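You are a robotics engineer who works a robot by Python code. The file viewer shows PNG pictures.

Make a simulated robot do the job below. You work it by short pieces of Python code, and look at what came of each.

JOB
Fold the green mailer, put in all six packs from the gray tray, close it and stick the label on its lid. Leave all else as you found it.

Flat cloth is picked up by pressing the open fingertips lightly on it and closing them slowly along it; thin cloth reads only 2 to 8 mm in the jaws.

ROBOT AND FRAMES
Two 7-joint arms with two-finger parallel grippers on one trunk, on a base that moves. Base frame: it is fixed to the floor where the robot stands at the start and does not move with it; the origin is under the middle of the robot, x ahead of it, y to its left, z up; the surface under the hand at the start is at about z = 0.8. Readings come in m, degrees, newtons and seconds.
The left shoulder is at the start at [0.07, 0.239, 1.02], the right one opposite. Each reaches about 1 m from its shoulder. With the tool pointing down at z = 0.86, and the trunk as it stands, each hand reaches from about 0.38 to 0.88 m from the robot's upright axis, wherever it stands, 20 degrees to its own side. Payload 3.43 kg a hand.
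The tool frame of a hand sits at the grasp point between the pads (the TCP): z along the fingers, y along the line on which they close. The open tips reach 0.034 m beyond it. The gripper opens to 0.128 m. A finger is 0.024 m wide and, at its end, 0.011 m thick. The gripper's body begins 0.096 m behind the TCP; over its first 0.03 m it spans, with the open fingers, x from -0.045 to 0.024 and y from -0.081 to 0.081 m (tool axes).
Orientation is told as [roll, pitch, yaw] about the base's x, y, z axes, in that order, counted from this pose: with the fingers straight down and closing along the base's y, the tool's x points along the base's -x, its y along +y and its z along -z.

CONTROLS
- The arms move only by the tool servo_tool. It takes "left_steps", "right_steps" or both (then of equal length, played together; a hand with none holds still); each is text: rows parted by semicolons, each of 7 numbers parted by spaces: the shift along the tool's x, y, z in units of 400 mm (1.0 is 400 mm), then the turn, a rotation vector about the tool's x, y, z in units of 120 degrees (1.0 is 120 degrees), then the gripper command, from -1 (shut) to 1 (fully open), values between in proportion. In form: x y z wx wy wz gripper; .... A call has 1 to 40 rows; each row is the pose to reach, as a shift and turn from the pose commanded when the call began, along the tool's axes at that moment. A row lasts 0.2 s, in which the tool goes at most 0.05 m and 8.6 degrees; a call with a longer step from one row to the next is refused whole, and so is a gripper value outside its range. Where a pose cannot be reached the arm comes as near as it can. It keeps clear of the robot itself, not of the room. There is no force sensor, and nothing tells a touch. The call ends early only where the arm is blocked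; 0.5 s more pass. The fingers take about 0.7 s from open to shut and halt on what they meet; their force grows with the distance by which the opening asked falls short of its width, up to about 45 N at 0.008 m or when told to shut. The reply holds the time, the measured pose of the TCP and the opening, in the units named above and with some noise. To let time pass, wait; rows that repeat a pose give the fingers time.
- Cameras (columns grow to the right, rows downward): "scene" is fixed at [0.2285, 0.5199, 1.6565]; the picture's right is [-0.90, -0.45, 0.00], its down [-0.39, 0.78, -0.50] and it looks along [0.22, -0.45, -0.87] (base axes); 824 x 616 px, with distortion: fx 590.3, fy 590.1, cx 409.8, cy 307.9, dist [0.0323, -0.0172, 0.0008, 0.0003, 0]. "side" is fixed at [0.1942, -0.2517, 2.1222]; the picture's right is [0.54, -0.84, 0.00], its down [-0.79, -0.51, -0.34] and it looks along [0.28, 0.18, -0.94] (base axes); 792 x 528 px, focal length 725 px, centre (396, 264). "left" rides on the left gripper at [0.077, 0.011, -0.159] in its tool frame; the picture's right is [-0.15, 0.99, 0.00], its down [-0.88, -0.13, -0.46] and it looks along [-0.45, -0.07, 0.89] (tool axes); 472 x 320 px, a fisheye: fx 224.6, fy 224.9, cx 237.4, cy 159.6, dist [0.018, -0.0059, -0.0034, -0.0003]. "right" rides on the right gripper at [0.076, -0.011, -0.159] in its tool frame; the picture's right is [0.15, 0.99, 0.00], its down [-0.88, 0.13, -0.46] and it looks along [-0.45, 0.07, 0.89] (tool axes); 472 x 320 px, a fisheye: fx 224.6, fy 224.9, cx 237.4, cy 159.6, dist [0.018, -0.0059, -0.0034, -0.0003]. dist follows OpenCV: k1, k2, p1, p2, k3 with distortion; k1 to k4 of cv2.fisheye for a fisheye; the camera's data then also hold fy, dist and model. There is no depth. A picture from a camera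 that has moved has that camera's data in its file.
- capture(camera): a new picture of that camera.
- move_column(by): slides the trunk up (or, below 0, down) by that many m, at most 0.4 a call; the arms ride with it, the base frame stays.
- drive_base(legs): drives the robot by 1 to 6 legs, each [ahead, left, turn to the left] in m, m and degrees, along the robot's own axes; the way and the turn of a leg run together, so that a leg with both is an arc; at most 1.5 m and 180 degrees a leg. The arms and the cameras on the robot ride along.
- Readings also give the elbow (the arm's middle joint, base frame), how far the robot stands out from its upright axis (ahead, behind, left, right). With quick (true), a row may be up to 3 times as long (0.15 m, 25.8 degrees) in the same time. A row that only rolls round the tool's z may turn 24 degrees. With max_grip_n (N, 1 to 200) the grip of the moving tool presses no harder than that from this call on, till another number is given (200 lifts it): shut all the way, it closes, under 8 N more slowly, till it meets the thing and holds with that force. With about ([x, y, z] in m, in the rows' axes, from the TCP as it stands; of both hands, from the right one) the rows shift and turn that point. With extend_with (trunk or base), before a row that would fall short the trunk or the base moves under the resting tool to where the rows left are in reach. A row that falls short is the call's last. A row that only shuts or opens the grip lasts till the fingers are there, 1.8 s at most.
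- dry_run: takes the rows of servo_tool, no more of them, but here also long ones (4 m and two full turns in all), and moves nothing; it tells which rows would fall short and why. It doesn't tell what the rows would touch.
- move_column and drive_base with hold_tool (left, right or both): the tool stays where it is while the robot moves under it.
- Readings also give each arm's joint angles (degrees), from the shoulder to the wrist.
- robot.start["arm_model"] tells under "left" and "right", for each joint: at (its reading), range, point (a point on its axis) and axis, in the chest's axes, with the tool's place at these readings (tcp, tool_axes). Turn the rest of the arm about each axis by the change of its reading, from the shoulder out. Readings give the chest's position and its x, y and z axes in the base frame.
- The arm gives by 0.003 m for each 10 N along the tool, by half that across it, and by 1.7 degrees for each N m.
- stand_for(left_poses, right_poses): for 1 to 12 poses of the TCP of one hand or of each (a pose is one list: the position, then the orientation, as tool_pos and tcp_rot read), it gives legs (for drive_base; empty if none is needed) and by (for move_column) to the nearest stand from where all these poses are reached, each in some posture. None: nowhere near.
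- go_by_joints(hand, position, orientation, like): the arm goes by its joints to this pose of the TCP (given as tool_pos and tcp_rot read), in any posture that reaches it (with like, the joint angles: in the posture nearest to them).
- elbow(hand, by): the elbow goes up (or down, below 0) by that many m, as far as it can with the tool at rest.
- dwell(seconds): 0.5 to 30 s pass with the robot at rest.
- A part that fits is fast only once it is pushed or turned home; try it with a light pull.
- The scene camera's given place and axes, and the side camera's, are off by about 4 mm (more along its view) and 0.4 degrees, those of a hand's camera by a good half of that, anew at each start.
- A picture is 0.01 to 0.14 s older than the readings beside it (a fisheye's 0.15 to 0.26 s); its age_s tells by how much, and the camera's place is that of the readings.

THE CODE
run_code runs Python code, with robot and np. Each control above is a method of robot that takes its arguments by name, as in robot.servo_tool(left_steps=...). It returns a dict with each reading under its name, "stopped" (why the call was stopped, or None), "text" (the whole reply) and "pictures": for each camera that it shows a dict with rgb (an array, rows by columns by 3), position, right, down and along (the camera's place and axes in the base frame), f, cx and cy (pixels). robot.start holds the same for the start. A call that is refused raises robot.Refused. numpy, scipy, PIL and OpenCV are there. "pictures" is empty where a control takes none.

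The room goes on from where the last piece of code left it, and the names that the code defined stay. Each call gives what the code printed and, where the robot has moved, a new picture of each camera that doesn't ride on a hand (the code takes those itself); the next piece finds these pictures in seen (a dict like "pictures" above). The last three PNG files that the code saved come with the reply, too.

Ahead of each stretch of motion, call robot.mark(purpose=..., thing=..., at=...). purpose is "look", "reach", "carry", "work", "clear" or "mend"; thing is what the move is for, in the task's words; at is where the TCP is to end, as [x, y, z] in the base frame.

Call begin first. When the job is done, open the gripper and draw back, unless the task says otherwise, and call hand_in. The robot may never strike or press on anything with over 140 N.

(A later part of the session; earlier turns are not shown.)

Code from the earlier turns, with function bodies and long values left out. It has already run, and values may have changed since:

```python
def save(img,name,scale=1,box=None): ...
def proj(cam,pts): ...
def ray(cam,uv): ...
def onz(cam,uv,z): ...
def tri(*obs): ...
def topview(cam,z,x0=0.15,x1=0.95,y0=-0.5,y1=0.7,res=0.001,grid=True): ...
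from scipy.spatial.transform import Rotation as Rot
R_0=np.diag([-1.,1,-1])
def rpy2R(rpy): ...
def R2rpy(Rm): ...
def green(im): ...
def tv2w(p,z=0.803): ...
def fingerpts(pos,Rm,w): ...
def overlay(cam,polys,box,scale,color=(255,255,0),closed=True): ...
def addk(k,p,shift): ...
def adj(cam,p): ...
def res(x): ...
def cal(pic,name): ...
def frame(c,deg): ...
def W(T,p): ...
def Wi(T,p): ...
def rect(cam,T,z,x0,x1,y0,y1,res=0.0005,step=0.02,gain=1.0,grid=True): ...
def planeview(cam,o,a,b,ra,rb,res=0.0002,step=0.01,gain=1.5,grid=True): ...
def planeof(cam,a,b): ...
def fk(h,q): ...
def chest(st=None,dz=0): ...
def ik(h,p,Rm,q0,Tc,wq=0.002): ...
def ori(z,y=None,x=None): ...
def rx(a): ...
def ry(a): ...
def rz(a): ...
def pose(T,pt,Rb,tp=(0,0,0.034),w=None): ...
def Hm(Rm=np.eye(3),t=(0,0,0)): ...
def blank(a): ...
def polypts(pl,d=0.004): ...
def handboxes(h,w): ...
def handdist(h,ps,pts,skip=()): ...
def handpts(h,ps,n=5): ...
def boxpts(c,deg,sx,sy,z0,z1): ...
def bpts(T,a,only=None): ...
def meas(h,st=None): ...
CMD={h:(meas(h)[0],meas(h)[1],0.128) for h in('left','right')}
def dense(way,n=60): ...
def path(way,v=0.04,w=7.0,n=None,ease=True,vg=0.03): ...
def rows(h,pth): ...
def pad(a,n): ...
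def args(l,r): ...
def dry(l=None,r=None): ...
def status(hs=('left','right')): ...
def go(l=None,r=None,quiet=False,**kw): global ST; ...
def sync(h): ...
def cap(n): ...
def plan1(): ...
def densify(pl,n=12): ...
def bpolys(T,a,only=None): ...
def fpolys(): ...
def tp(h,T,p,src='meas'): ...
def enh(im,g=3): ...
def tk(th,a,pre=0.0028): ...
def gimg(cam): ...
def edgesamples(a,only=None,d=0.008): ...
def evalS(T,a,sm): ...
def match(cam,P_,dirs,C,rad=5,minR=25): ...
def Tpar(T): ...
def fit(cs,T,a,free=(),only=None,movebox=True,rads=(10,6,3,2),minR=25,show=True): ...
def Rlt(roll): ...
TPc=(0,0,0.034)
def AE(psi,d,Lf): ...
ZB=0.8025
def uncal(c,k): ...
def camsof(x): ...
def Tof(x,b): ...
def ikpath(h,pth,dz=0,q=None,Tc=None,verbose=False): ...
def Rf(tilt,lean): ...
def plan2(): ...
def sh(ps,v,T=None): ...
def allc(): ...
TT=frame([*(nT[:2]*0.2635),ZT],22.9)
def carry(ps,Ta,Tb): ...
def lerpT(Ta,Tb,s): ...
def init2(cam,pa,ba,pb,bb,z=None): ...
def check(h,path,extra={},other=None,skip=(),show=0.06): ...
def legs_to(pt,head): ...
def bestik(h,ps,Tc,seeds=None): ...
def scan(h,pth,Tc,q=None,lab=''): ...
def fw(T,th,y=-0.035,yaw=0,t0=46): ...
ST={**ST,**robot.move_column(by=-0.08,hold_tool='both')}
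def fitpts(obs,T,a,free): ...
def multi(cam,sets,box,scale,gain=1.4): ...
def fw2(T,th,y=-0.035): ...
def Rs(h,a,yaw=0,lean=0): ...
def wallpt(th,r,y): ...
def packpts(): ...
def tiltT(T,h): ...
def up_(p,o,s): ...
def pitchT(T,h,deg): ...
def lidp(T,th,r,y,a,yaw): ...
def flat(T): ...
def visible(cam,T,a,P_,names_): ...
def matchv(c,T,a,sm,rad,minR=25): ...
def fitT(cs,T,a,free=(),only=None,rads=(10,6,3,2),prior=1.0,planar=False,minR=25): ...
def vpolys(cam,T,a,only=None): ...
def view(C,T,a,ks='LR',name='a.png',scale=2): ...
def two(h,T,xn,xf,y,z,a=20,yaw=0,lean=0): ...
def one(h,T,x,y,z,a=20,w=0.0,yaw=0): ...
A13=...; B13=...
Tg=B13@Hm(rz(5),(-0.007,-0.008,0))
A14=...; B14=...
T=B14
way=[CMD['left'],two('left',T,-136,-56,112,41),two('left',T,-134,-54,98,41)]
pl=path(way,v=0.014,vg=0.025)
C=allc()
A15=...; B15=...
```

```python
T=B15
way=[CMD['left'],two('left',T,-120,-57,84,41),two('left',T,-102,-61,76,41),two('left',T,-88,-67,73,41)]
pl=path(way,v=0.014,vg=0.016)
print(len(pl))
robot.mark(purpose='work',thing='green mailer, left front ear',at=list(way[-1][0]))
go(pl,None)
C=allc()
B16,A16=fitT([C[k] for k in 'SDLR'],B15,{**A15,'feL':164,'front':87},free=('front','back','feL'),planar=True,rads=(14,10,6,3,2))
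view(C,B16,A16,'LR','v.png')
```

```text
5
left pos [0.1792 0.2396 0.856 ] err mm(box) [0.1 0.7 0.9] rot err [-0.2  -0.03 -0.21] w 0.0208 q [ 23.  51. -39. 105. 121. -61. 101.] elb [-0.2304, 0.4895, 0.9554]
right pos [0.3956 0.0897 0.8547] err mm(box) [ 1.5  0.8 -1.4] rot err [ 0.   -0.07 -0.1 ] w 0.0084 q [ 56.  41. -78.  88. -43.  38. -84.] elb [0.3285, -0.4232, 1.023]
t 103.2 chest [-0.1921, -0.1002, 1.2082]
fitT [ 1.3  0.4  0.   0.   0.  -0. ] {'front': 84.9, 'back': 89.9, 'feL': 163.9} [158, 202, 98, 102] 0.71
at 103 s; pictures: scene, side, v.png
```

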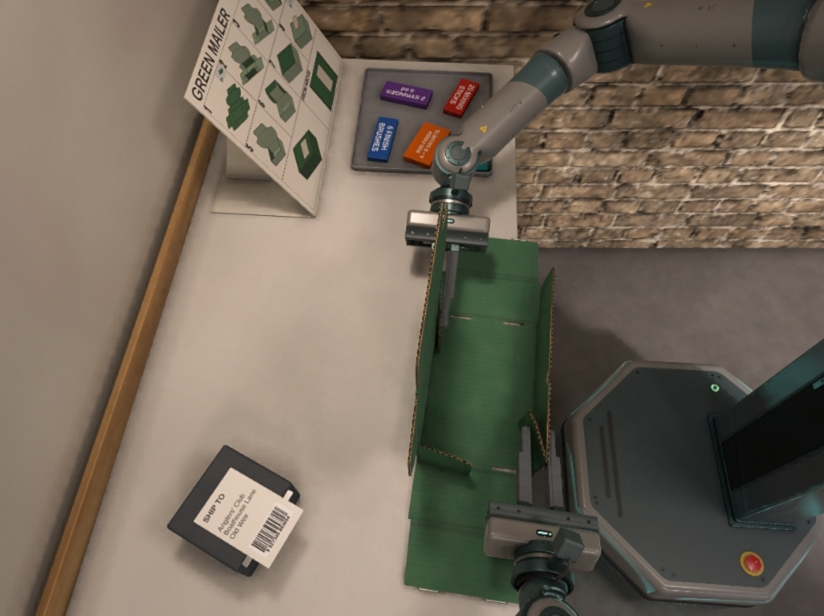

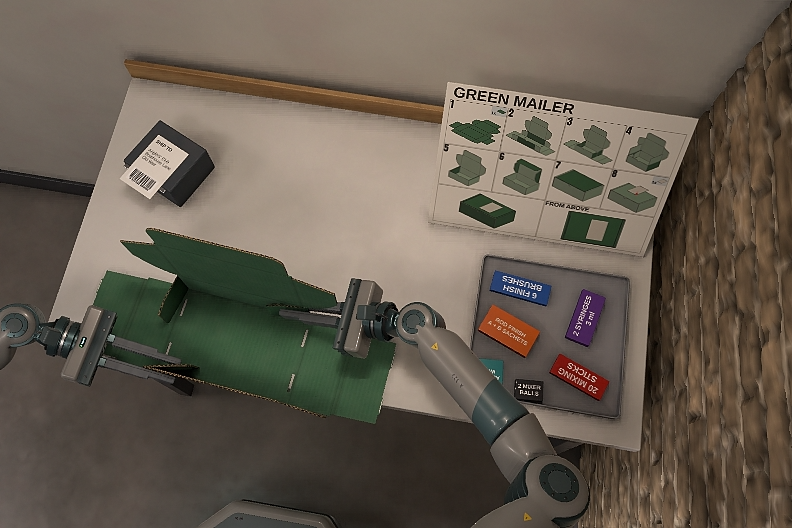

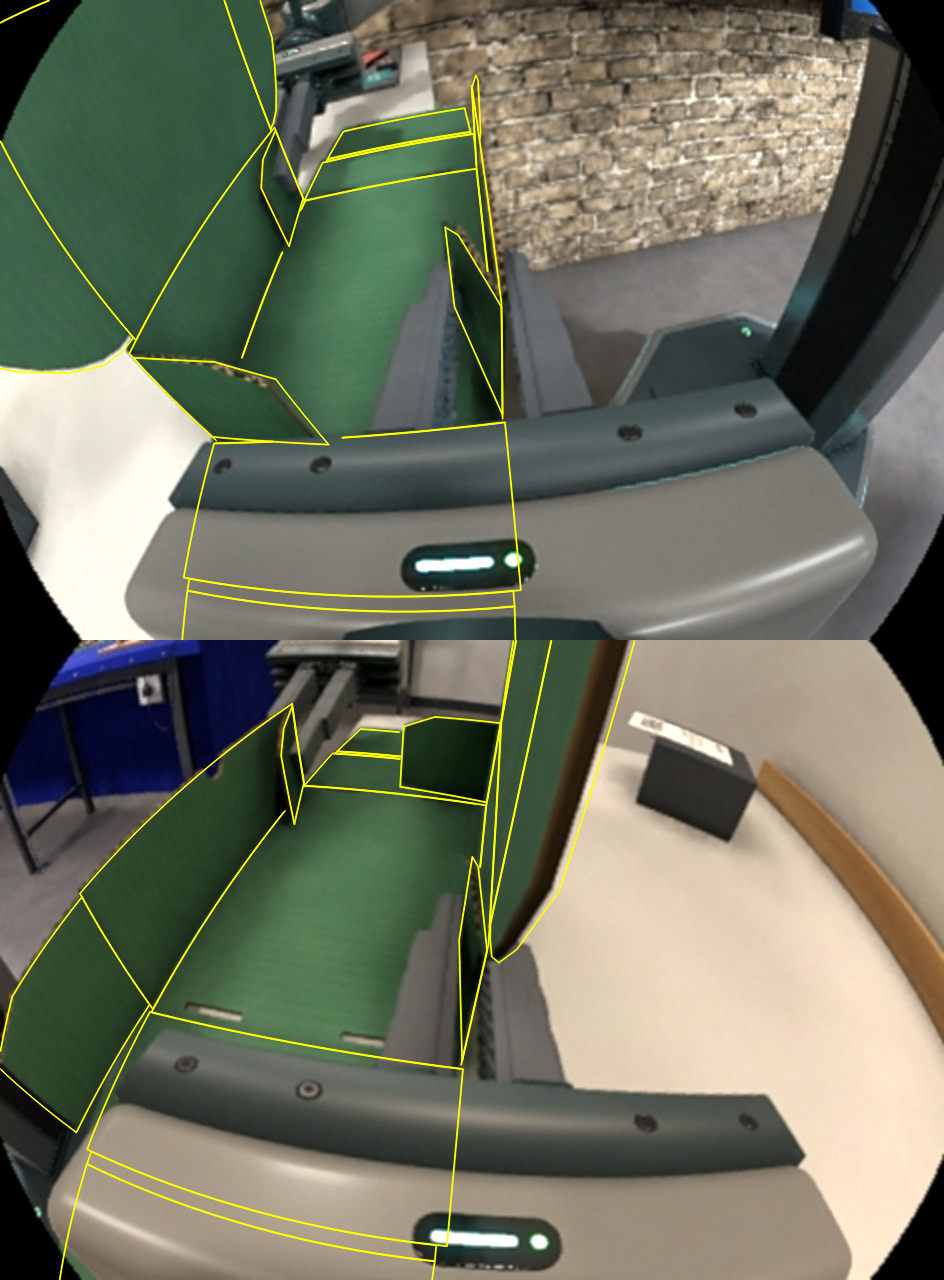

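```python
def tabl(T): 
    M=np.linalg.inv(TT)@T;return np.round(M[:3,3]*1000,1),round(float(np.degrees(np.arctan2(M[1,0],M[0,0]))),1)
print(tabl(B16))
def Ry0(h,t,lean=0):
    "closing along y; fingers lean t deg from upright towards the box's middle; lean>0: tips towards +x"
    return ry(-lean)@rx(-t if h=='left' else t)@R_0
def inn(h,T,x,y,z,t,w=0.0,lean=0,face=0.0):
    "tip of the inner (upper) finger, pad side (+face m outwards through the finger), at x,|y|,z mm; w mm"
    s=1 if h=='left' else -1
    return pose(T,(x/1000,s*y/1000,z/1000),Ry0(h,t,lean),(0,-s*(w/2000+face),0.034),w/1000)
T=B16
T2=flat(TT@Hm(rz(-2),(0.112,0.043,0)));T2[2,3]=ZB;print(tabl(T2),T2[2,3])
wl=[CMD['left'],two('left',T,-116,-56,84,41),two('left',T,-128,-50,140,43),two('left',T,-110,-45,200,55)]
mid=pose(T2,(-0.03,0.275,0.065),Rot.from_rotvec(0.45*Rot.from_matrix(Ry0('left',62)@Rs('left',20).T).as_rotvec()).as_matrix()@Rs('left',20),TPc,0.03)
wl+=[mid,inn('left',T2,58,315,22,62)]
pl=path(wl,v=0.04,w=8)
print(len(pl))
a_={**A16,'feL':84,'front':73}
check('left',pl,bpts(T,a_,only=['lid','flL','back','beL','oL','iL','base']))
ikpath('left',pl)
r0=CMD['right'];r1=sh(carry(r0,T,T2),(0,0,0.05))
pr=path([r0,sh(r0,(0.003,0,0.012)),r1],n=8)
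check('right',pr);ikpath('right',pr)
for t,y,z in [(62,262,25),(50,220,100),(45,130,135),(20,70,100),(0,118,40)]:
    scan('left',[inn('left',T2,20,y,z,t)],chest(),np.array(ST['left_joints']) if 'left_joints' in ST else None,str(t))
print([k for k in ST.keys()])
```

```text
(array([65.5, 41.6,  2.2]), -4.3)
(array([112. ,  43. ,   2.2]), -2.0) 0.8025
17
left {'table': (0.0137, '', 16), 'base': (0.0297, 'f-', 0), 'beL': (0.0437, 'f-u', 1), 'oL': (0.0313, 'f-', 2), 'iL': (0.0401, 'f+', 16)}
left dz 0 err 0.0 margins [ 86.  61. 108.  29.  33.  12.  71.] elbow zmin 0.958 last q [  54.   38.  -33.   31.  107. -103.  -17.]
right {'table': (0.0388, '', 0)}
right dz 0 err 0.0 margins [108.  60.  69.  56. 121.  68.  89.] elbow zmin 1.023 last q [ 62.  37. -77.  79. -41.  47. -82.]
62 l err 0.0 [110  70 106  58  43  27 167] q [ 44  47 -41  60 121 -88  -5] elb zmin 0.20 |y|max 0.52
50 l err 0.0 [117  76  97  63  49  34 157] q [ 53  53 -50  81 115 -81  15] elb zmin 0.26 |y|max 0.55
45 l err 0.0 [112  71  95  52  57  37 139] q [ 58  48 -52  92 107 -78  33] elb zmin 0.26 |y|max 0.52
20 l err 0.0 [ 92  62  66  46  71  38 118] q [ 78  39 -81  98  93 -77  54] elb zmin 0.34 |y|max 0.47
0 l err 0.0 [ 85  57  50  48  79  35 112] q [ 85  34 -97  96  85 -80  60] elb zmin 0.37 |y|max 0.44
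['stopped', 'text', 't', 'left_tool_pos', 'left_tcp_rot', 'left_grip_width', 'left_joint angles', 'left_elbow', 'right_tool_pos', 'right_tcp_rot', 'right_grip_width', 'right_joint angles', 'right_elbow', 'trunk travel left (down, up)', 'robot x, y, heading', 'stands out', 'chest position', 'chest axes', 'pictures', 'arm_model', "left joints allow a turn about the tool's z of", "right joints allow a turn about the tool's z of"]
at 103 s; pictures: none, as the robot has not moved
```

```python
T2=flat(TT@Hm(rz(-2),(0.104,0.043,0)));T2[2,3]=ZB
wl=[CMD['left'],two('left',T,-116,-56,84,41),two('left',T,-128,-50,140,43),two('left',T,-112,-47,205,55)]
mid=pose(T2,(-0.04,0.295,0.062),Rot.from_rotvec(0.45*Rot.from_matrix(Ry0('left',62)@Rs('left',20).T).as_rotvec()).as_matrix()@Rs('left',20),TPc,0.03)
wl+=[mid,inn('left',T2,58,318,22,62)]
pl=path(wl,v=0.04,w=8)
r0=CMD['right'];r1=sh(carry(r0,T,T2),(0,0,0.05))
nr=7
pr=[r0]*(len(pl)-nr)+path([r0,sh(r0,(0.004,0,0.014)),r1],n=nr)
def liftT(T,h): return T@Hm(np.eye(3),(0.082,0,h))@Hm(ry(-np.degrees(np.arcsin(h/0.163))))@Hm(np.eye(3),(-0.082,0,0))
for i in range(len(pl)-nr-1,len(pl)):
    s=(pr[i][0][2]-r0[0][2])/0.05
    Ti=liftT(lerpT(T,T2,s),0.05*s);pts=np.vstack(list(bpts(Ti,a_,only=['oL','iL','feL']).values()))
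    print(i,round(s,2),handdist('left',pl[i],pts),np.round(Wi(T2,pl[i][0]+pl[i][1]@np.array(TPc))*1000))
print(robot.dry_run(**args(pl,pr))['text'])
```

```text
10 0.0 (0.044, 'f+') [-37. 297.  62.]
11 0.12 (0.0455, 'f+') [-24. 305.  60.]
12 0.34 (0.044, 'f+') [ -9. 312.  56.]
13 0.54 (0.0418, 'f+') [  6. 317.  50.]
14 0.71 (0.0368, 'f-') [ 21. 320.  43.]
15 0.85 (0.0299, 'f-') [ 37. 321.  35.]
16 0.96 (0.0258, 'f-') [ 52. 319.  26.]
17 1.0 (0.0257, 'f-') [ 58. 318.  22.]
every row is in reach
at 103 s; pictures: scene, side
```

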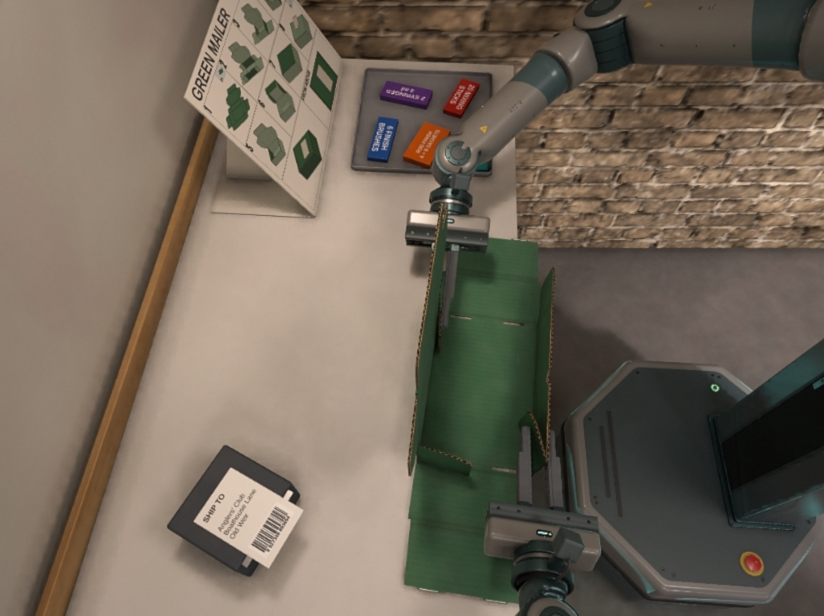

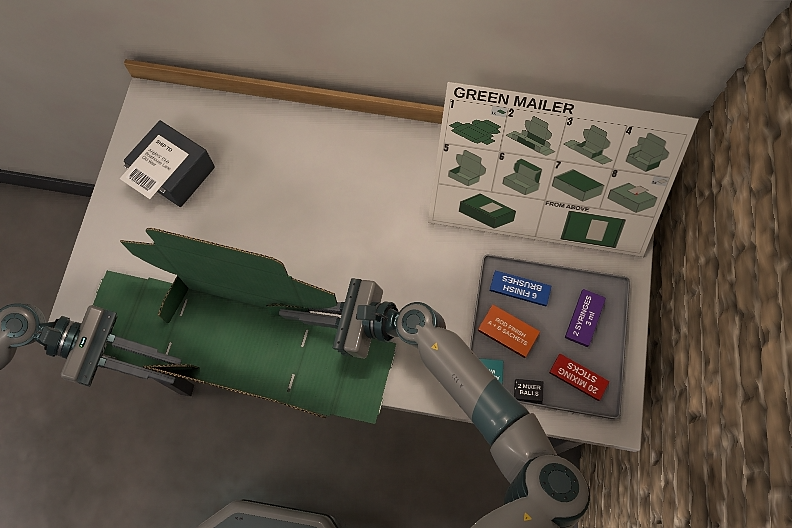

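```python
robot.mark(purpose='reach',thing='green mailer, left side wall',at=list(pl[-1][0]))
go(pl,pr)
C=allc()
B17,A17=fitT([C[k] for k in 'SDLR'],liftT(T2,0.05),{**A16,'feL':84,'front':73,'back':72},free=('front','back','feL','beL'),rads=(14,10,6,3,2))
view(C,B17,A17,'LR','v.png')
print(np.round(Wi(T2,W(B17,np.array([[.046,.288,-.003],[.07,.288,-.003],[-.075,.288,-.003],[.07,-.288,-.003],[-.075,-.288,-.003]])))*1000,1))
```

```text
left pos [0.2532 0.5271 0.8398] err mm(box) [ 0.8 -0.3 -0.7] rot err [-0.2   0.09 -0.1 ] w 0.0001 q [  50.   39.  -29.   38.  107. -103.  -14.] elb [-0.0697, 0.4924, 1.0113]
right pos [0.4346 0.1104 0.9049] err mm(box) [ 2.5  0.4 -1.2] rot err [-0.3   0.02 -0.23] w 0.0083 q [ 62.  38. -77.  82. -42.  46. -81.] elb [0.349, -0.3865, 1.0476]
t 108.1 chest [-0.1899, -0.1001, 1.2101]
fitT [-0.5  0.1  0.8 -0.1  0.9 -0.6] {'front': 72.1, 'back': 72.6, 'feL': 81.5, 'beL': 78.6} [175, 197, 136, 52] 0.48
[[  51.   287.7   36.2]
 [  74.   287.4   43.2]
 [ -64.8  288.8    0.9]
 [  68.2 -288.5   42.9]
 [ -70.5 -287.1    0.7]]
at 108 s; pictures: scene, side, v.png
```

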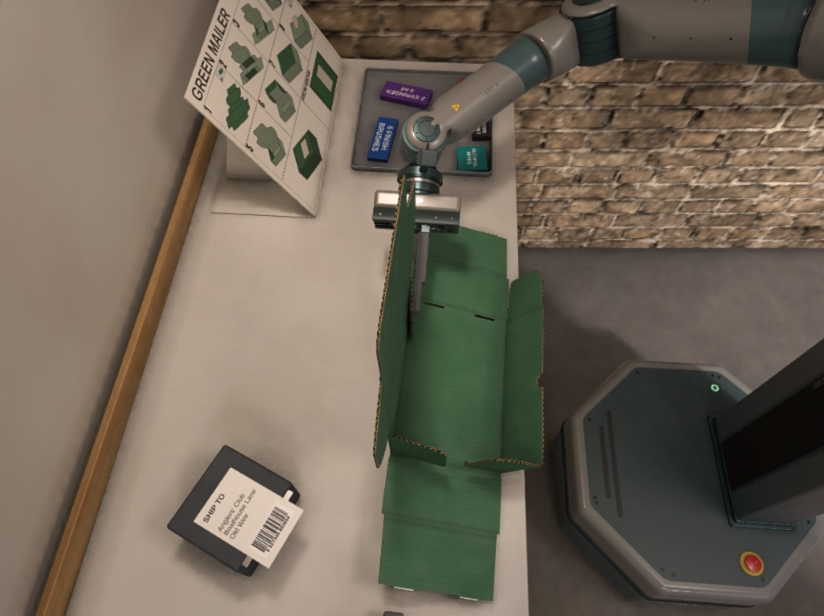

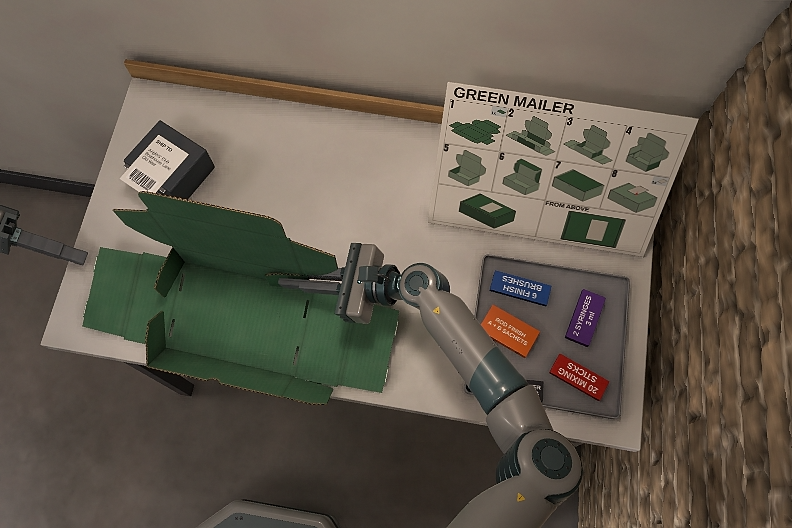

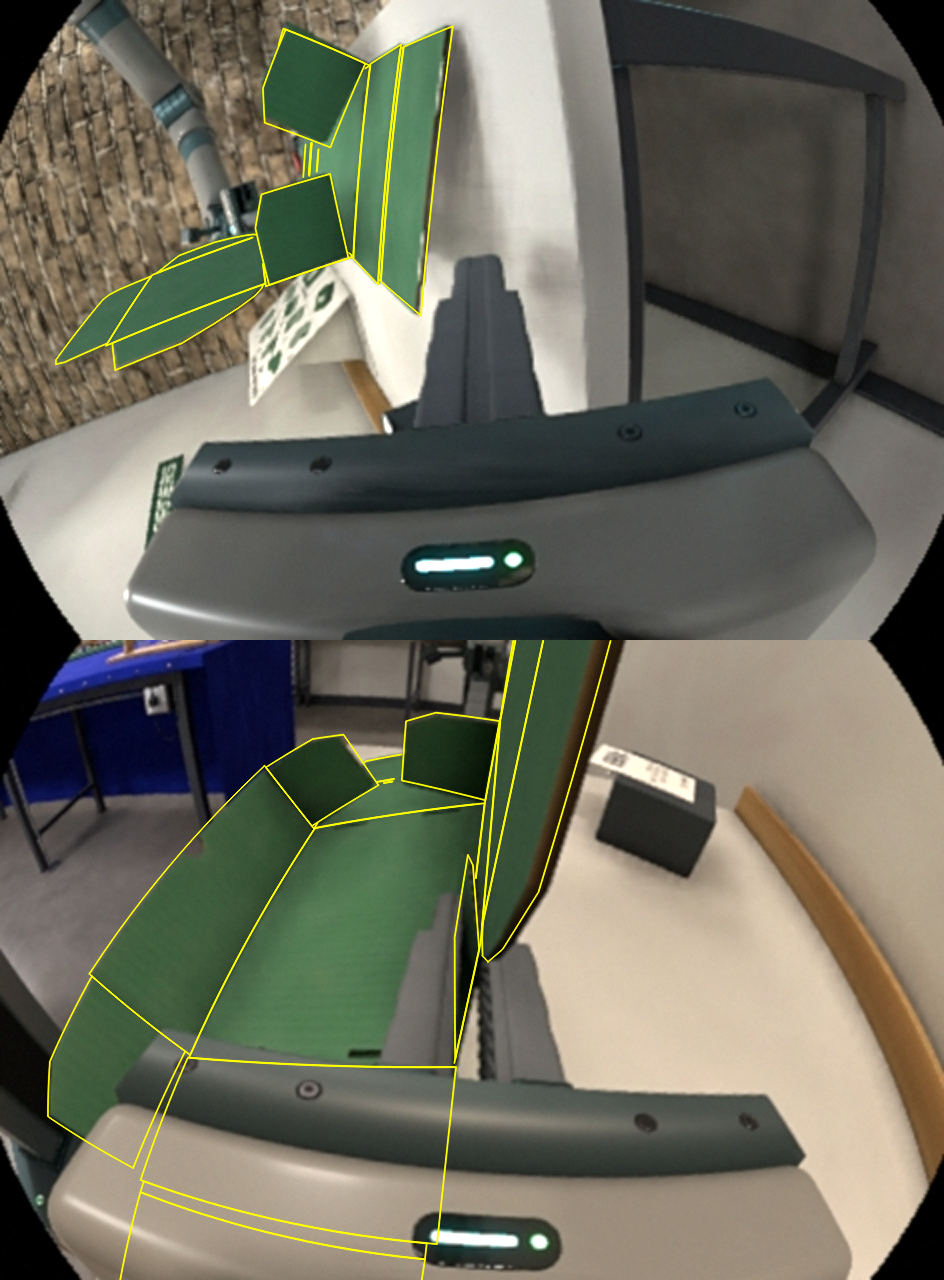

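```python
def Eo(phi,r):
    p=np.radians(phi);return 125.5+r*np.cos(p)+3*np.sin(p), r*np.sin(p)-3*np.cos(p)
def push(h,T,x,phi,r,t,w=0): y,z=Eo(phi,r);return inn(h,T,x,y,z,t,w,face=0.011)
def leanB(T,deg): return T@Hm(np.eye(3),(0.082,0,0))@Hm(ry(deg))@Hm(np.eye(3),(-0.082,0,0))
rdown=carry(r0,B16,T2)
rlean=carry(rdown,T2,leanB(T2,12))
l_in=inn('left',T2,64,263,23.7,62,face=0.011)
p1=path([CMD['left'],inn('left',T2,62,290,24.5,62,face=0.011),l_in],v=0.03)
pr2=path([CMD['right'],rlean],n=5)
p3=path([l_in,push('left',T2,64,20,139,62),push('left',T2,63,32,138,62),push('left',T2,60,46,137,60),push('left',T2,54,62,136,56)],v=0.024)
pl=p1+[l_in]*len(pr2)+p3;pr=[CMD['right']]*len(p1)+pr2+[rlean]*len(p3)
print(len(pl))
check('left',pl,bpts(T2,{**A17,'back':78},only=['lid','flL','back']));check('right',pr,bpts(T2,{**A17,'back':78},only=['base','oR','iR']))
print(robot.dry_run(**args(pl,pr))['text'])
```

```text
15
left {'table': (0.0057, '', 2), 'flL': (0.0475, 'f-', 14)}
right {'table': (0.0292, '', 7), 'base': (0.0307, 'f+', 7), 'oR': (0.0445, 'body', 7), 'iR': (0.0448, 'body', 7)}
every row is in reach
at 108 s; pictures: scene, side
```

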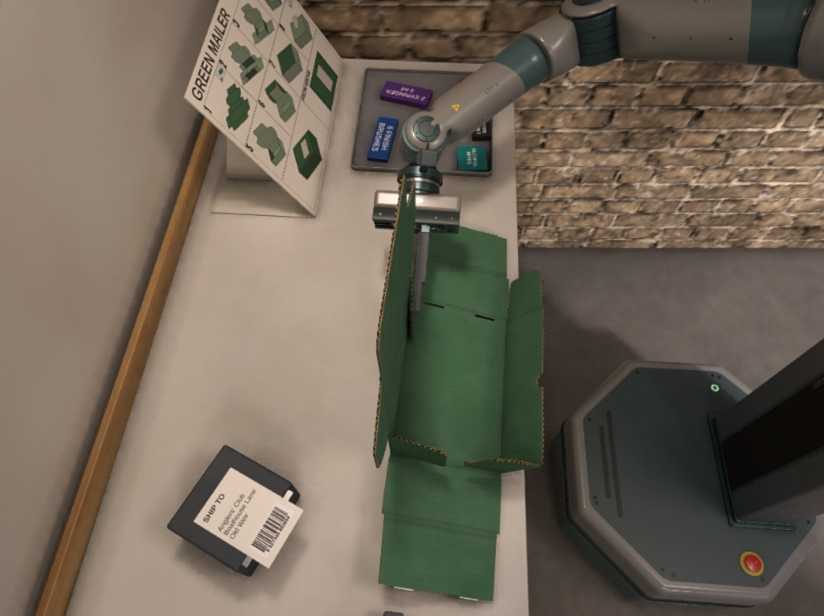

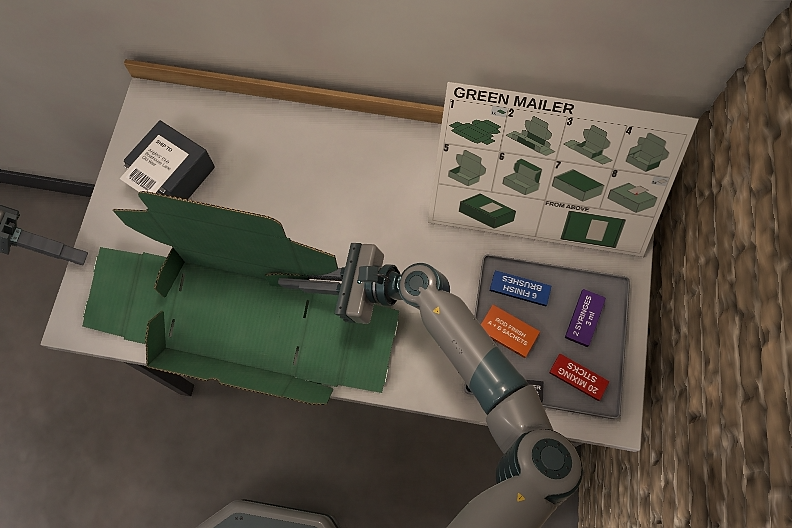

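```python
pl=p1+[l_in]*len(pr2);pr=[CMD['right']]*len(p1)+pr2
robot.mark(purpose='work',thing='green mailer, left side wall',at=list(pl[-1][0]))
go(pl,pr)
C=allc()
B18,A18=fitT([C[k] for k in 'SDLR'],T2,{**A17,'back':78,'oL':14},free=('front','back','feL','beL','oL'),rads=(14,10,6,3,2))
view(C,B18,A18,'LR','v.png')
```

```text
left pos [0.2777 0.4823 0.8334] err mm(box) [ 1.7 -1.   1. ] rot err [-0.2   0.09 -0.1 ] w 0.0001 q [ 46.  38. -28.  48. 107. -98.  -8.] elb [-0.0763, 0.4796, 0.9876]
right pos [0.4456 0.1138 0.8563] err mm(box) [ 2.7 -0.3  0.3] rot err [0.15 0.23 0.  ] w 0.0083 q [ 60.  32. -77.  68. -37.  55. -80.] elb [0.3456, -0.3506, 1.024]
t 110.5 chest [-0.1899, -0.1001, 1.2101]
fitT [-0.8 -0.2  0.3 -0.1 -0.2 -0.4] {'front': 69.9, 'back': 77.2, 'feL': 82.6, 'beL': 78.5, 'oL': 13.1} [230, 222, 129, 27] 0.48
at 110 s; pictures: scene, side, v.png
```

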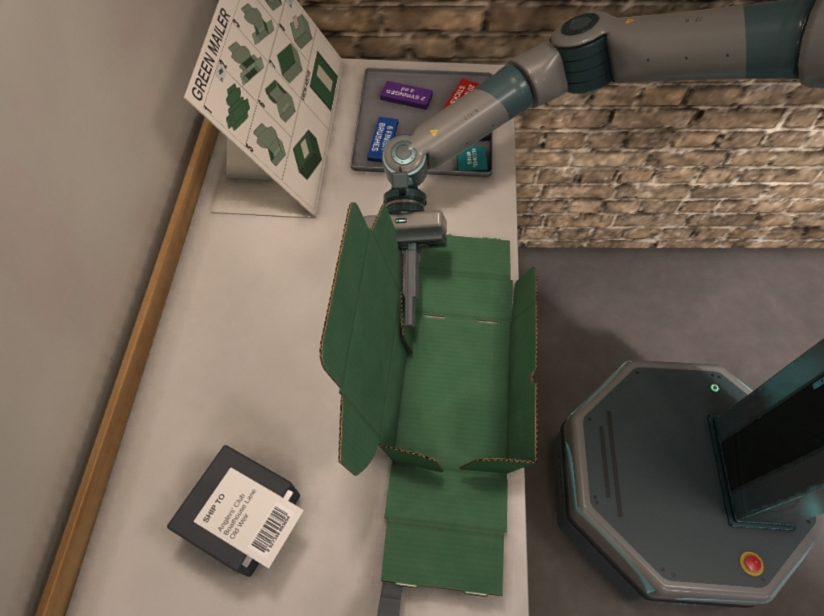

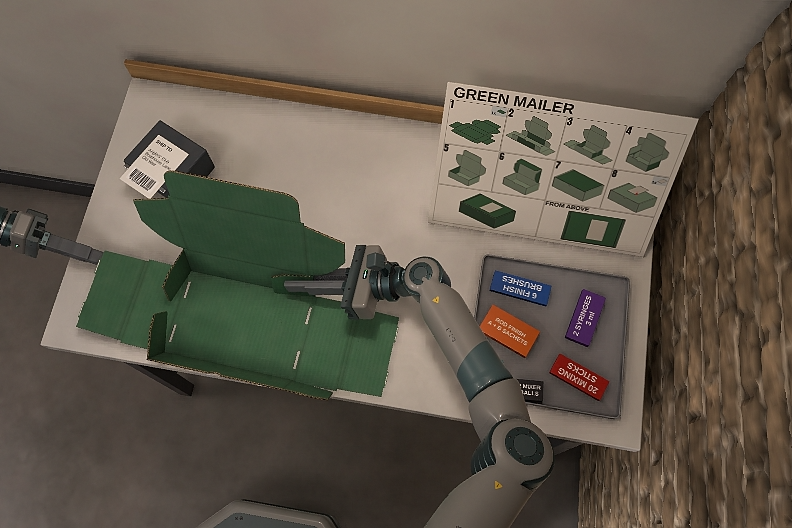

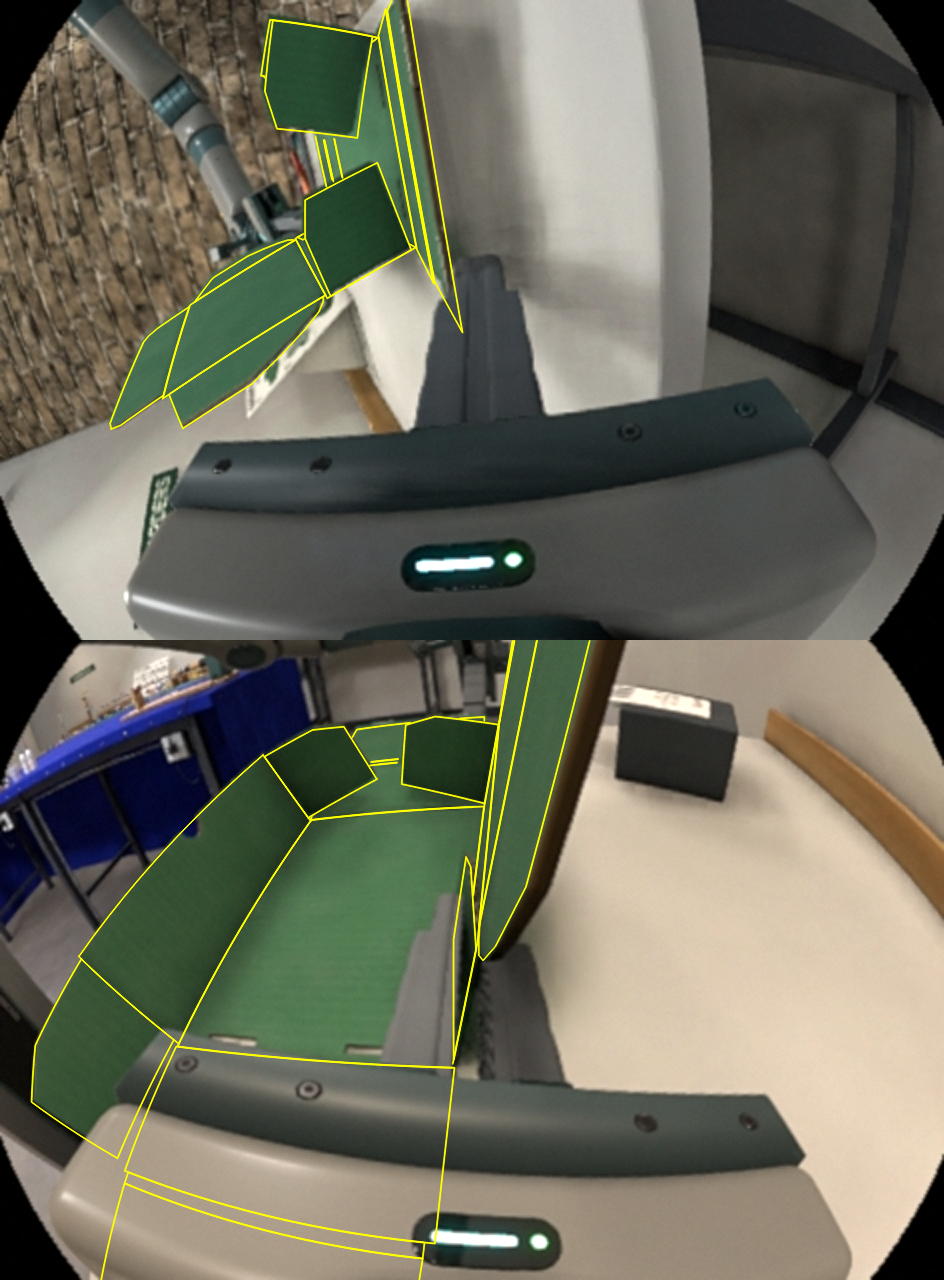

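```python
p3=path([l_in,push('left',T2,63,20,139,62),push('left',T2,62,32,138,62),push('left',T2,59,46,137,60),push('left',T2,52,62,136,56),push('left',T2,44,74,136,52),push('left',T2,40,80,136,50)],v=0.024)
pr=[rlean]*(len(p3)-3)+path([rlean,rdown],n=4)
pl=p3+[p3[-1]]
print(len(pl))
check('left',pl[-4:],bpts(T2,{**A18,'back':92},only=['lid','flL','back','tuck']))
robot.mark(purpose='work',thing='green mailer, left side wall',at=list(pl[-1][0]))
go(pl,pr)
C=allc()
B19,A19=fitT([C[k] for k in 'SDLR'],T2,{**A18,'back':90,'oL':80,'feL':88,'beL':90},free=('front','back','feL','beL','oL','sL'),rads=(14,10,6,3,2))
view(C,B19,A19,'LR','v.png')
```

```text
10
left {'lid': (0.0445, 'f-', 2), 'flL': (0.019, 'f-', 0)}
left pos [0.2914 0.3689 0.9505] err mm(box) [-2.   1.1  1.2] rot err [-0.3   0.09  0.2 ] w 0.0001 q [ 47.  43. -32.  87. 102. -88.  28.] elb [-0.0995, 0.5012, 1.0045]
right pos [0.4348 0.1101 0.8558] err mm(box) [ 2.6  0.1 -0.3] rot err [-0.21  0.23  0.04] w 0.0083 q [ 58.  36. -76.  76. -40.  47. -87.] elb [0.3398, -0.3746, 1.0212]
t 113.1 chest [-0.1899, -0.1005, 1.2096]
fitT [-1.8 -1.1 -0.6 -0.1  0.3 -0. ] {'front': 70.3, 'back': 89.3, 'feL': 78.6, 'beL': 83.5, 'oL': 82.8, 'sL': -8.1} [185, 190, 197, 43] 0.43
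at 113 s; pictures: scene, side, v.png
```

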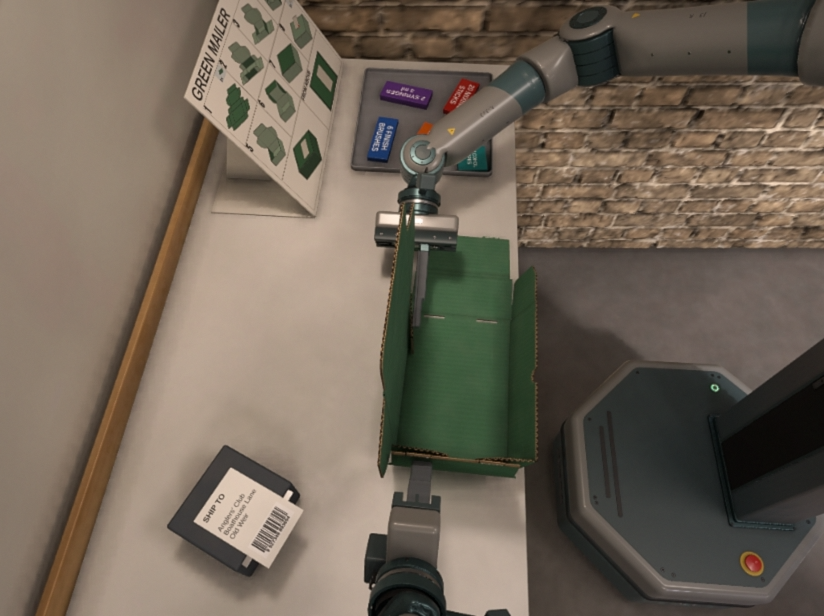

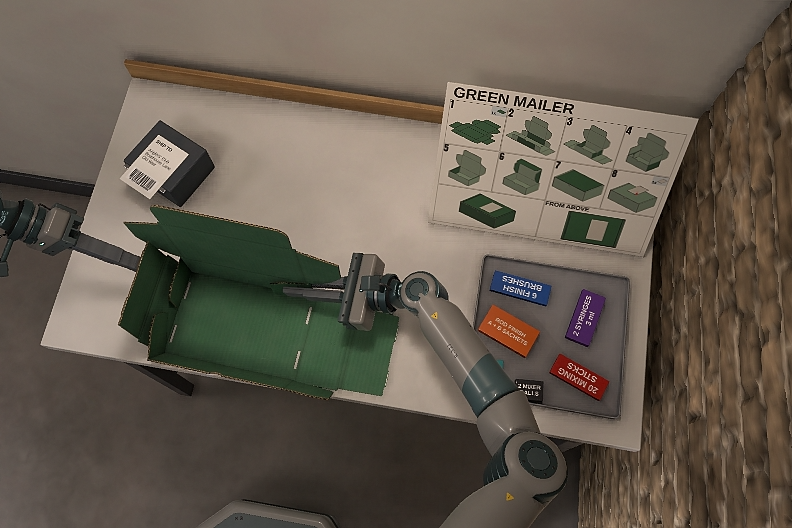

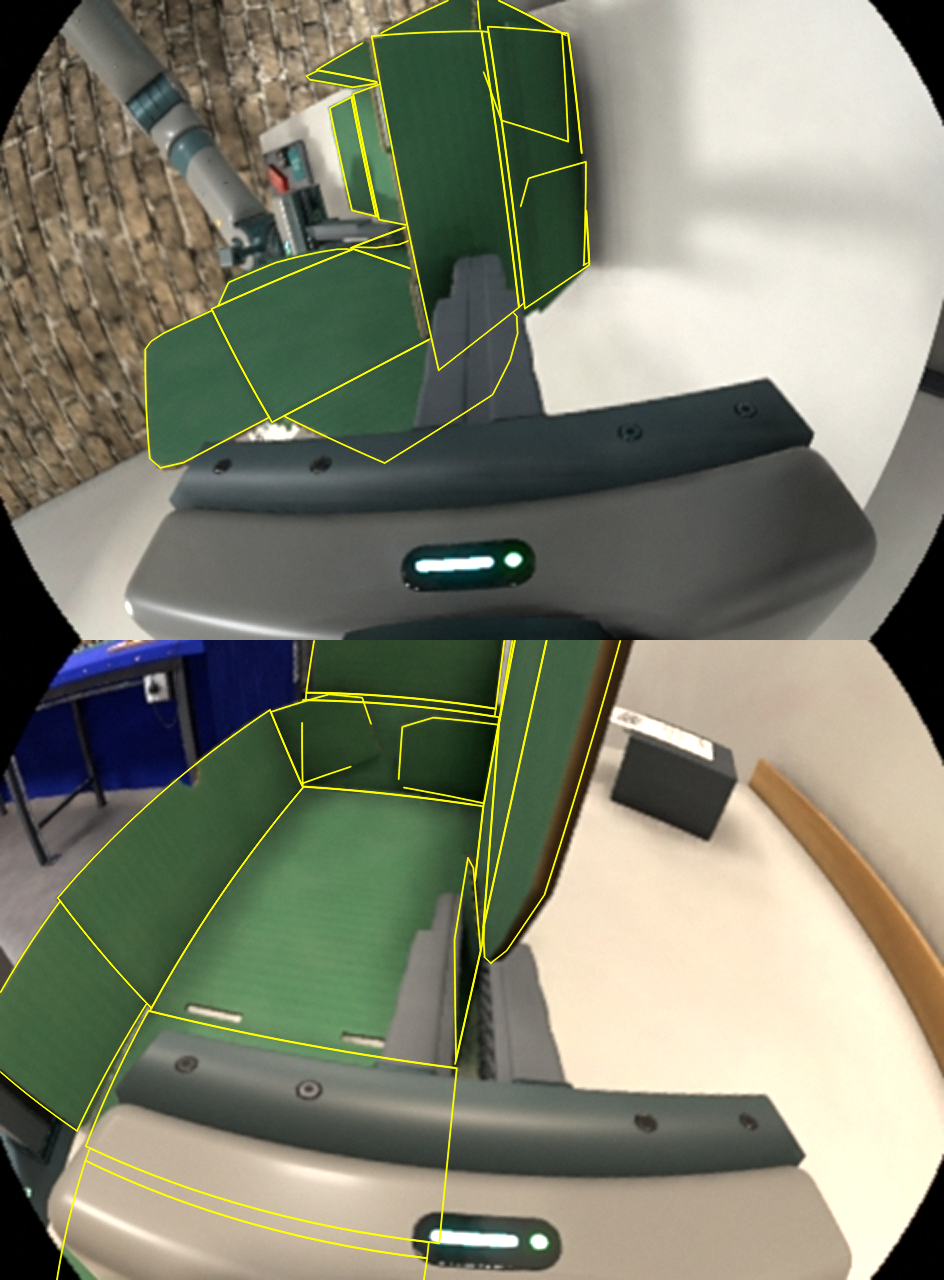

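```python
def Ei(psi,r,H=(125.5,79.5)):
    p=np.radians(psi);return H[0]-r*np.sin(p)+3*np.cos(p),H[1]+r*np.cos(p)+3*np.sin(p)
def roll(h,T,x,psi,r,t,w,face=0.011,H=(125.5,79.5)): y,z=Ei(psi,r,H);return inn(h,T,x,y,z,t,w,face=face)
T=B18f=flat(T2@Hm(np.eye(3),(-0.001,-0.0005,0)))
way=[CMD['left'],roll('left',T,36,0,56,46,4),roll('left',T,31,22,56,41,20),roll('left',T,25,46,55,31,45),roll('left',T,18,70,55,17,68)]
pl=path(way,v=0.018,w=6,vg=0.014)
print(len(pl))
check('left',pl,bpts(T,{**A19,'back':92},only=['lid','flL','back','tuck','front']),other=[CMD['right']])
print(robot.dry_run(**args(pl,None))['text'])
robot.mark(purpose='work',thing='green mailer, left side wall',at=list(pl[-1][0]))
go(pl,None)
C=allc()
B20,A20=fitT([C[k] for k in 'SDLR'],T,{**A19,'back':90,'oL':90,'feL':92,'beL':90,'sL':60,'iL':10,'front':75},free=('front','back','feL','beL','oL','sL','iL'),rads=(14,10,6,3,2))
view(C,B20,A20,'LR','v.png')
```

```text
8
left {'back': (0.0455, 'f+', 3), 'lid': (0.0068, 'body', 5), 'tuck': (0.0052, 'body', 4), 'flL': (0.007, 'body', 4)}
every row is in reach
left pos [0.2922 0.3089 0.9268] err mm(box) [0.3 2.7 3.8] rot err [-0.2  -0.11  0.3 ] w 0.068 q [ 58.  38. -50. 101.  79. -98.  51.] elb [-0.0311, 0.49, 1.0398]
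right pos [0.4345 0.1098 0.8558] err mm(box) [ 2.2 -0.1 -0.3] rot err [-0.21  0.3   0.12] w 0.0083 q [ 58.  35. -77.  76. -41.  47. -87.] elb [0.3392, -0.3755, 1.0205]
t 115.5 chest [-0.1905, -0.1005, 1.2102]
fitT [-1.3  0.5  0.2  0.2  0.5 -0.1] {'front': 72.1, 'back': 89.6, 'feL': 88.6, 'beL': 86.7, 'oL': 89.2, 'sL': 24.9, 'iL': 43.6} [127, 189, 180, 61] 0.39
at 116 s; pictures: scene, side, v.png
```

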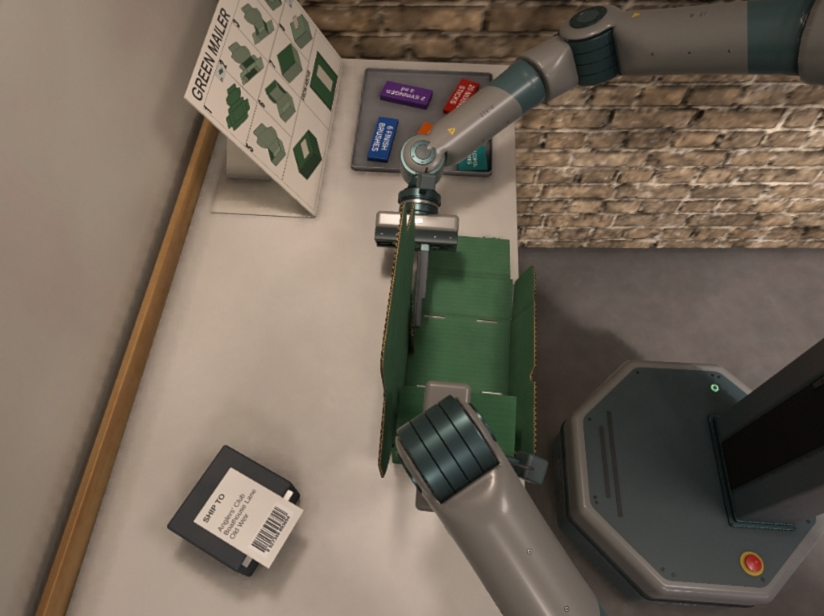

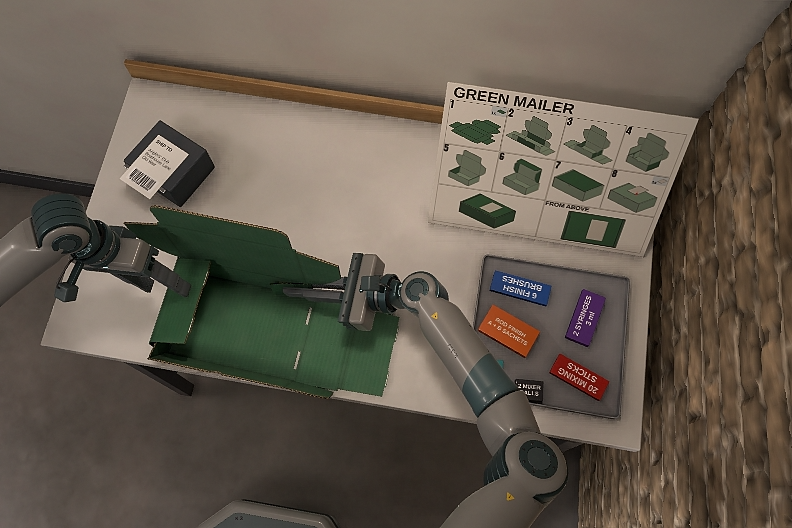

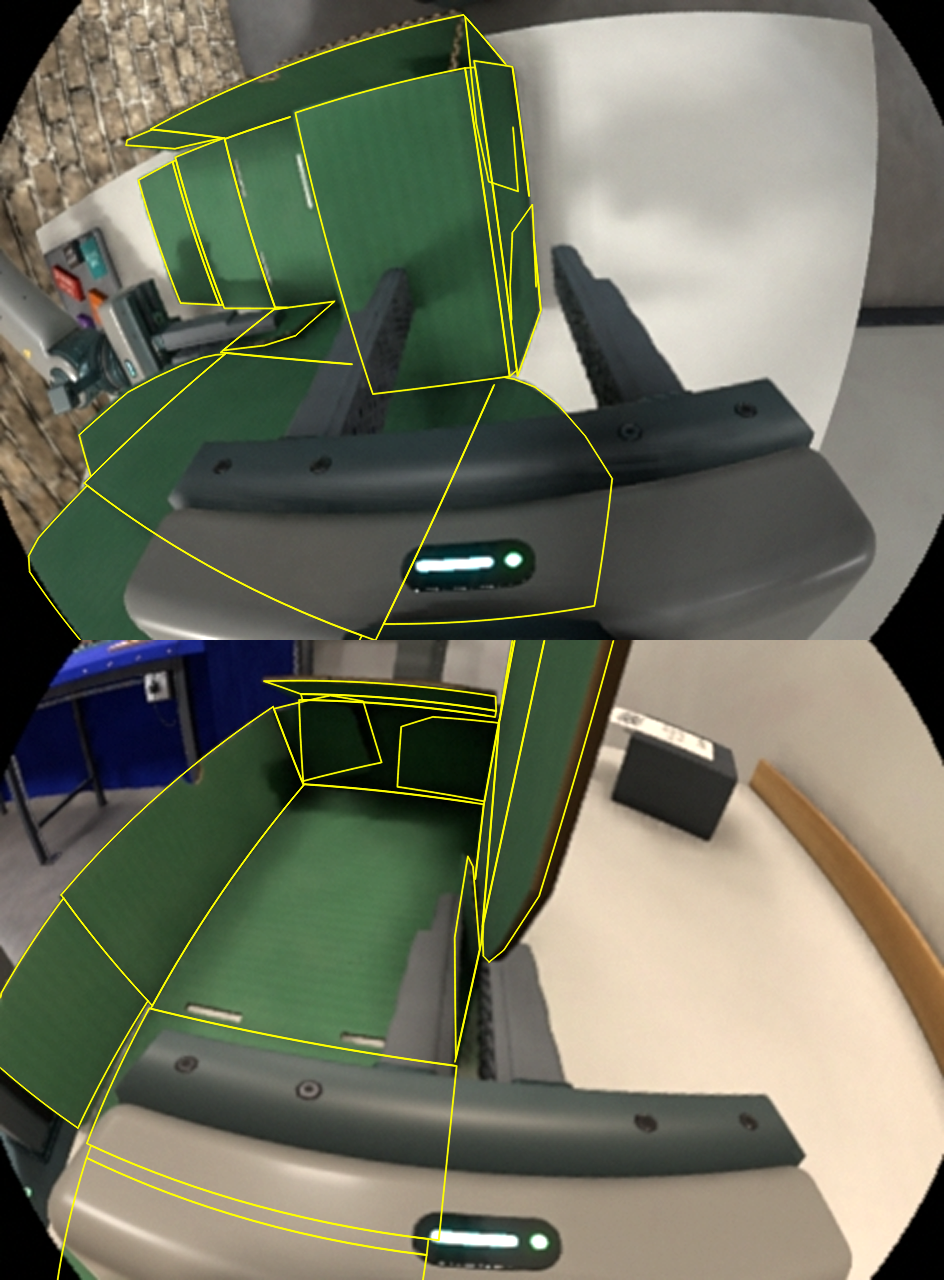

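```python
T=flat(B20);T[2,3]=ZB
def pad(h,T,x,y,z,t,yo): return inn(h,T,x,y,z,t,(yo-y)/np.cos(np.radians(t)))
way=[CMD['left'],pad('left',T,14,74,86,11,135),pad('left',T,12,75,69,5,131),pad('left',T,11,82,53,0,130)]
pl=path(way,v=0.012,w=5,vg=0.012)
print(len(pl))
check('left',pl,bpts(T,{**A20,'back':92},only=['lid','flL','back','tuck','front']),other=[CMD['right']])
robot.mark(purpose='work',thing='green mailer, left inner wall',at=list(pl[-1][0]))
go(pl,None)
C=allc()
B21,A21=fitT([C[k] for k in 'SDLR'],T,{**A20,'sL':55,'iL':75,'front':76},free=('front','back','oL','sL','iL'),rads=(10,6,3,2))
view(C,B21,A21,'LR','v.png')
save(enh(C['R']['rgb'],2.5),'r.png',6,(110,0,280,110))
```

```text
6
left {'table': (0.0552, '', 5), 'back': (0.0523, 'f-', 0), 'lid': (0.011, 'body', 0), 'tuck': (0.0064, 'wrist', 1), 'flL': (0.0113, 'body', 0)}
Traceback (most recent call last):
  File "code82", line 8, in <module>
    go(pl,None)
    ~~^^^^^^^^^
  File "code10", line 106, in go
    res_=robot.servo_tool(**args(l,r),**kw);ST={**ST,**res_}
                            ~~~~^^^^^
  File "code10", line 94, in args
    if l: k['left_steps']=rows('left',pad(l,n))
                                      ~~~^^^^^
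TypeError: pad() missing 5 required positional arguments: 'x', 'y', 'z', 't', and 'yo'
at 116 s; pictures: none, as the robot has not moved
```

```python
def jaw(h,T,x,y,z,t,yo): return inn(h,T,x,y,z,t,(yo-y)/np.cos(np.radians(t)))
def pad(l,n): return list(l)+[l[-1]]*(n-len(l))
robot.mark(purpose='work',thing='green mailer, left inner wall',at=list(pl[-1][0]))
go(pl,None)
C=allc()
B21,A21=fitT([C[k] for k in 'SDLR'],T,{**A20,'sL':55,'iL':75,'front':76},free=('front','back','oL','sL','iL'),rads=(10,6,3,2))
view(C,B21,A21,'LR','v.png')
save(enh(C['R']['rgb'],2.5),'r.png',6,(110,0,280,110))
```

```text
left pos [0.2978 0.2848 0.9219] err mm(box) [ 5.1 -0.4 32.4] rot err [-3.26 -1.21  0.24] w 0.0476 q [  68.   34.  -66.  102.   75. -101.   60.] elb [0.0121, 0.4765, 1.0806]
right pos [0.435  0.1088 0.8566] err mm(box) [ 2.3 -1.2  0.5] rot err [-0.31  0.26  0.13] w 0.0084 q [ 58.  35. -77.  75. -40.  48. -87.] elb [0.34, -0.3714, 1.0211]
t 117.5 chest [-0.1939, -0.1033, 1.2076]
fitT [-0.8 -2.7  2.   0.4  0.1  0.3] {'front': 74.8, 'back': 89.0, 'oL': 90.9, 'sL': -19.9, 'iL': 142.0} [151, 181, 199, 57] 0.49
at 118 s; pictures: scene, side, v.png, r.png
```

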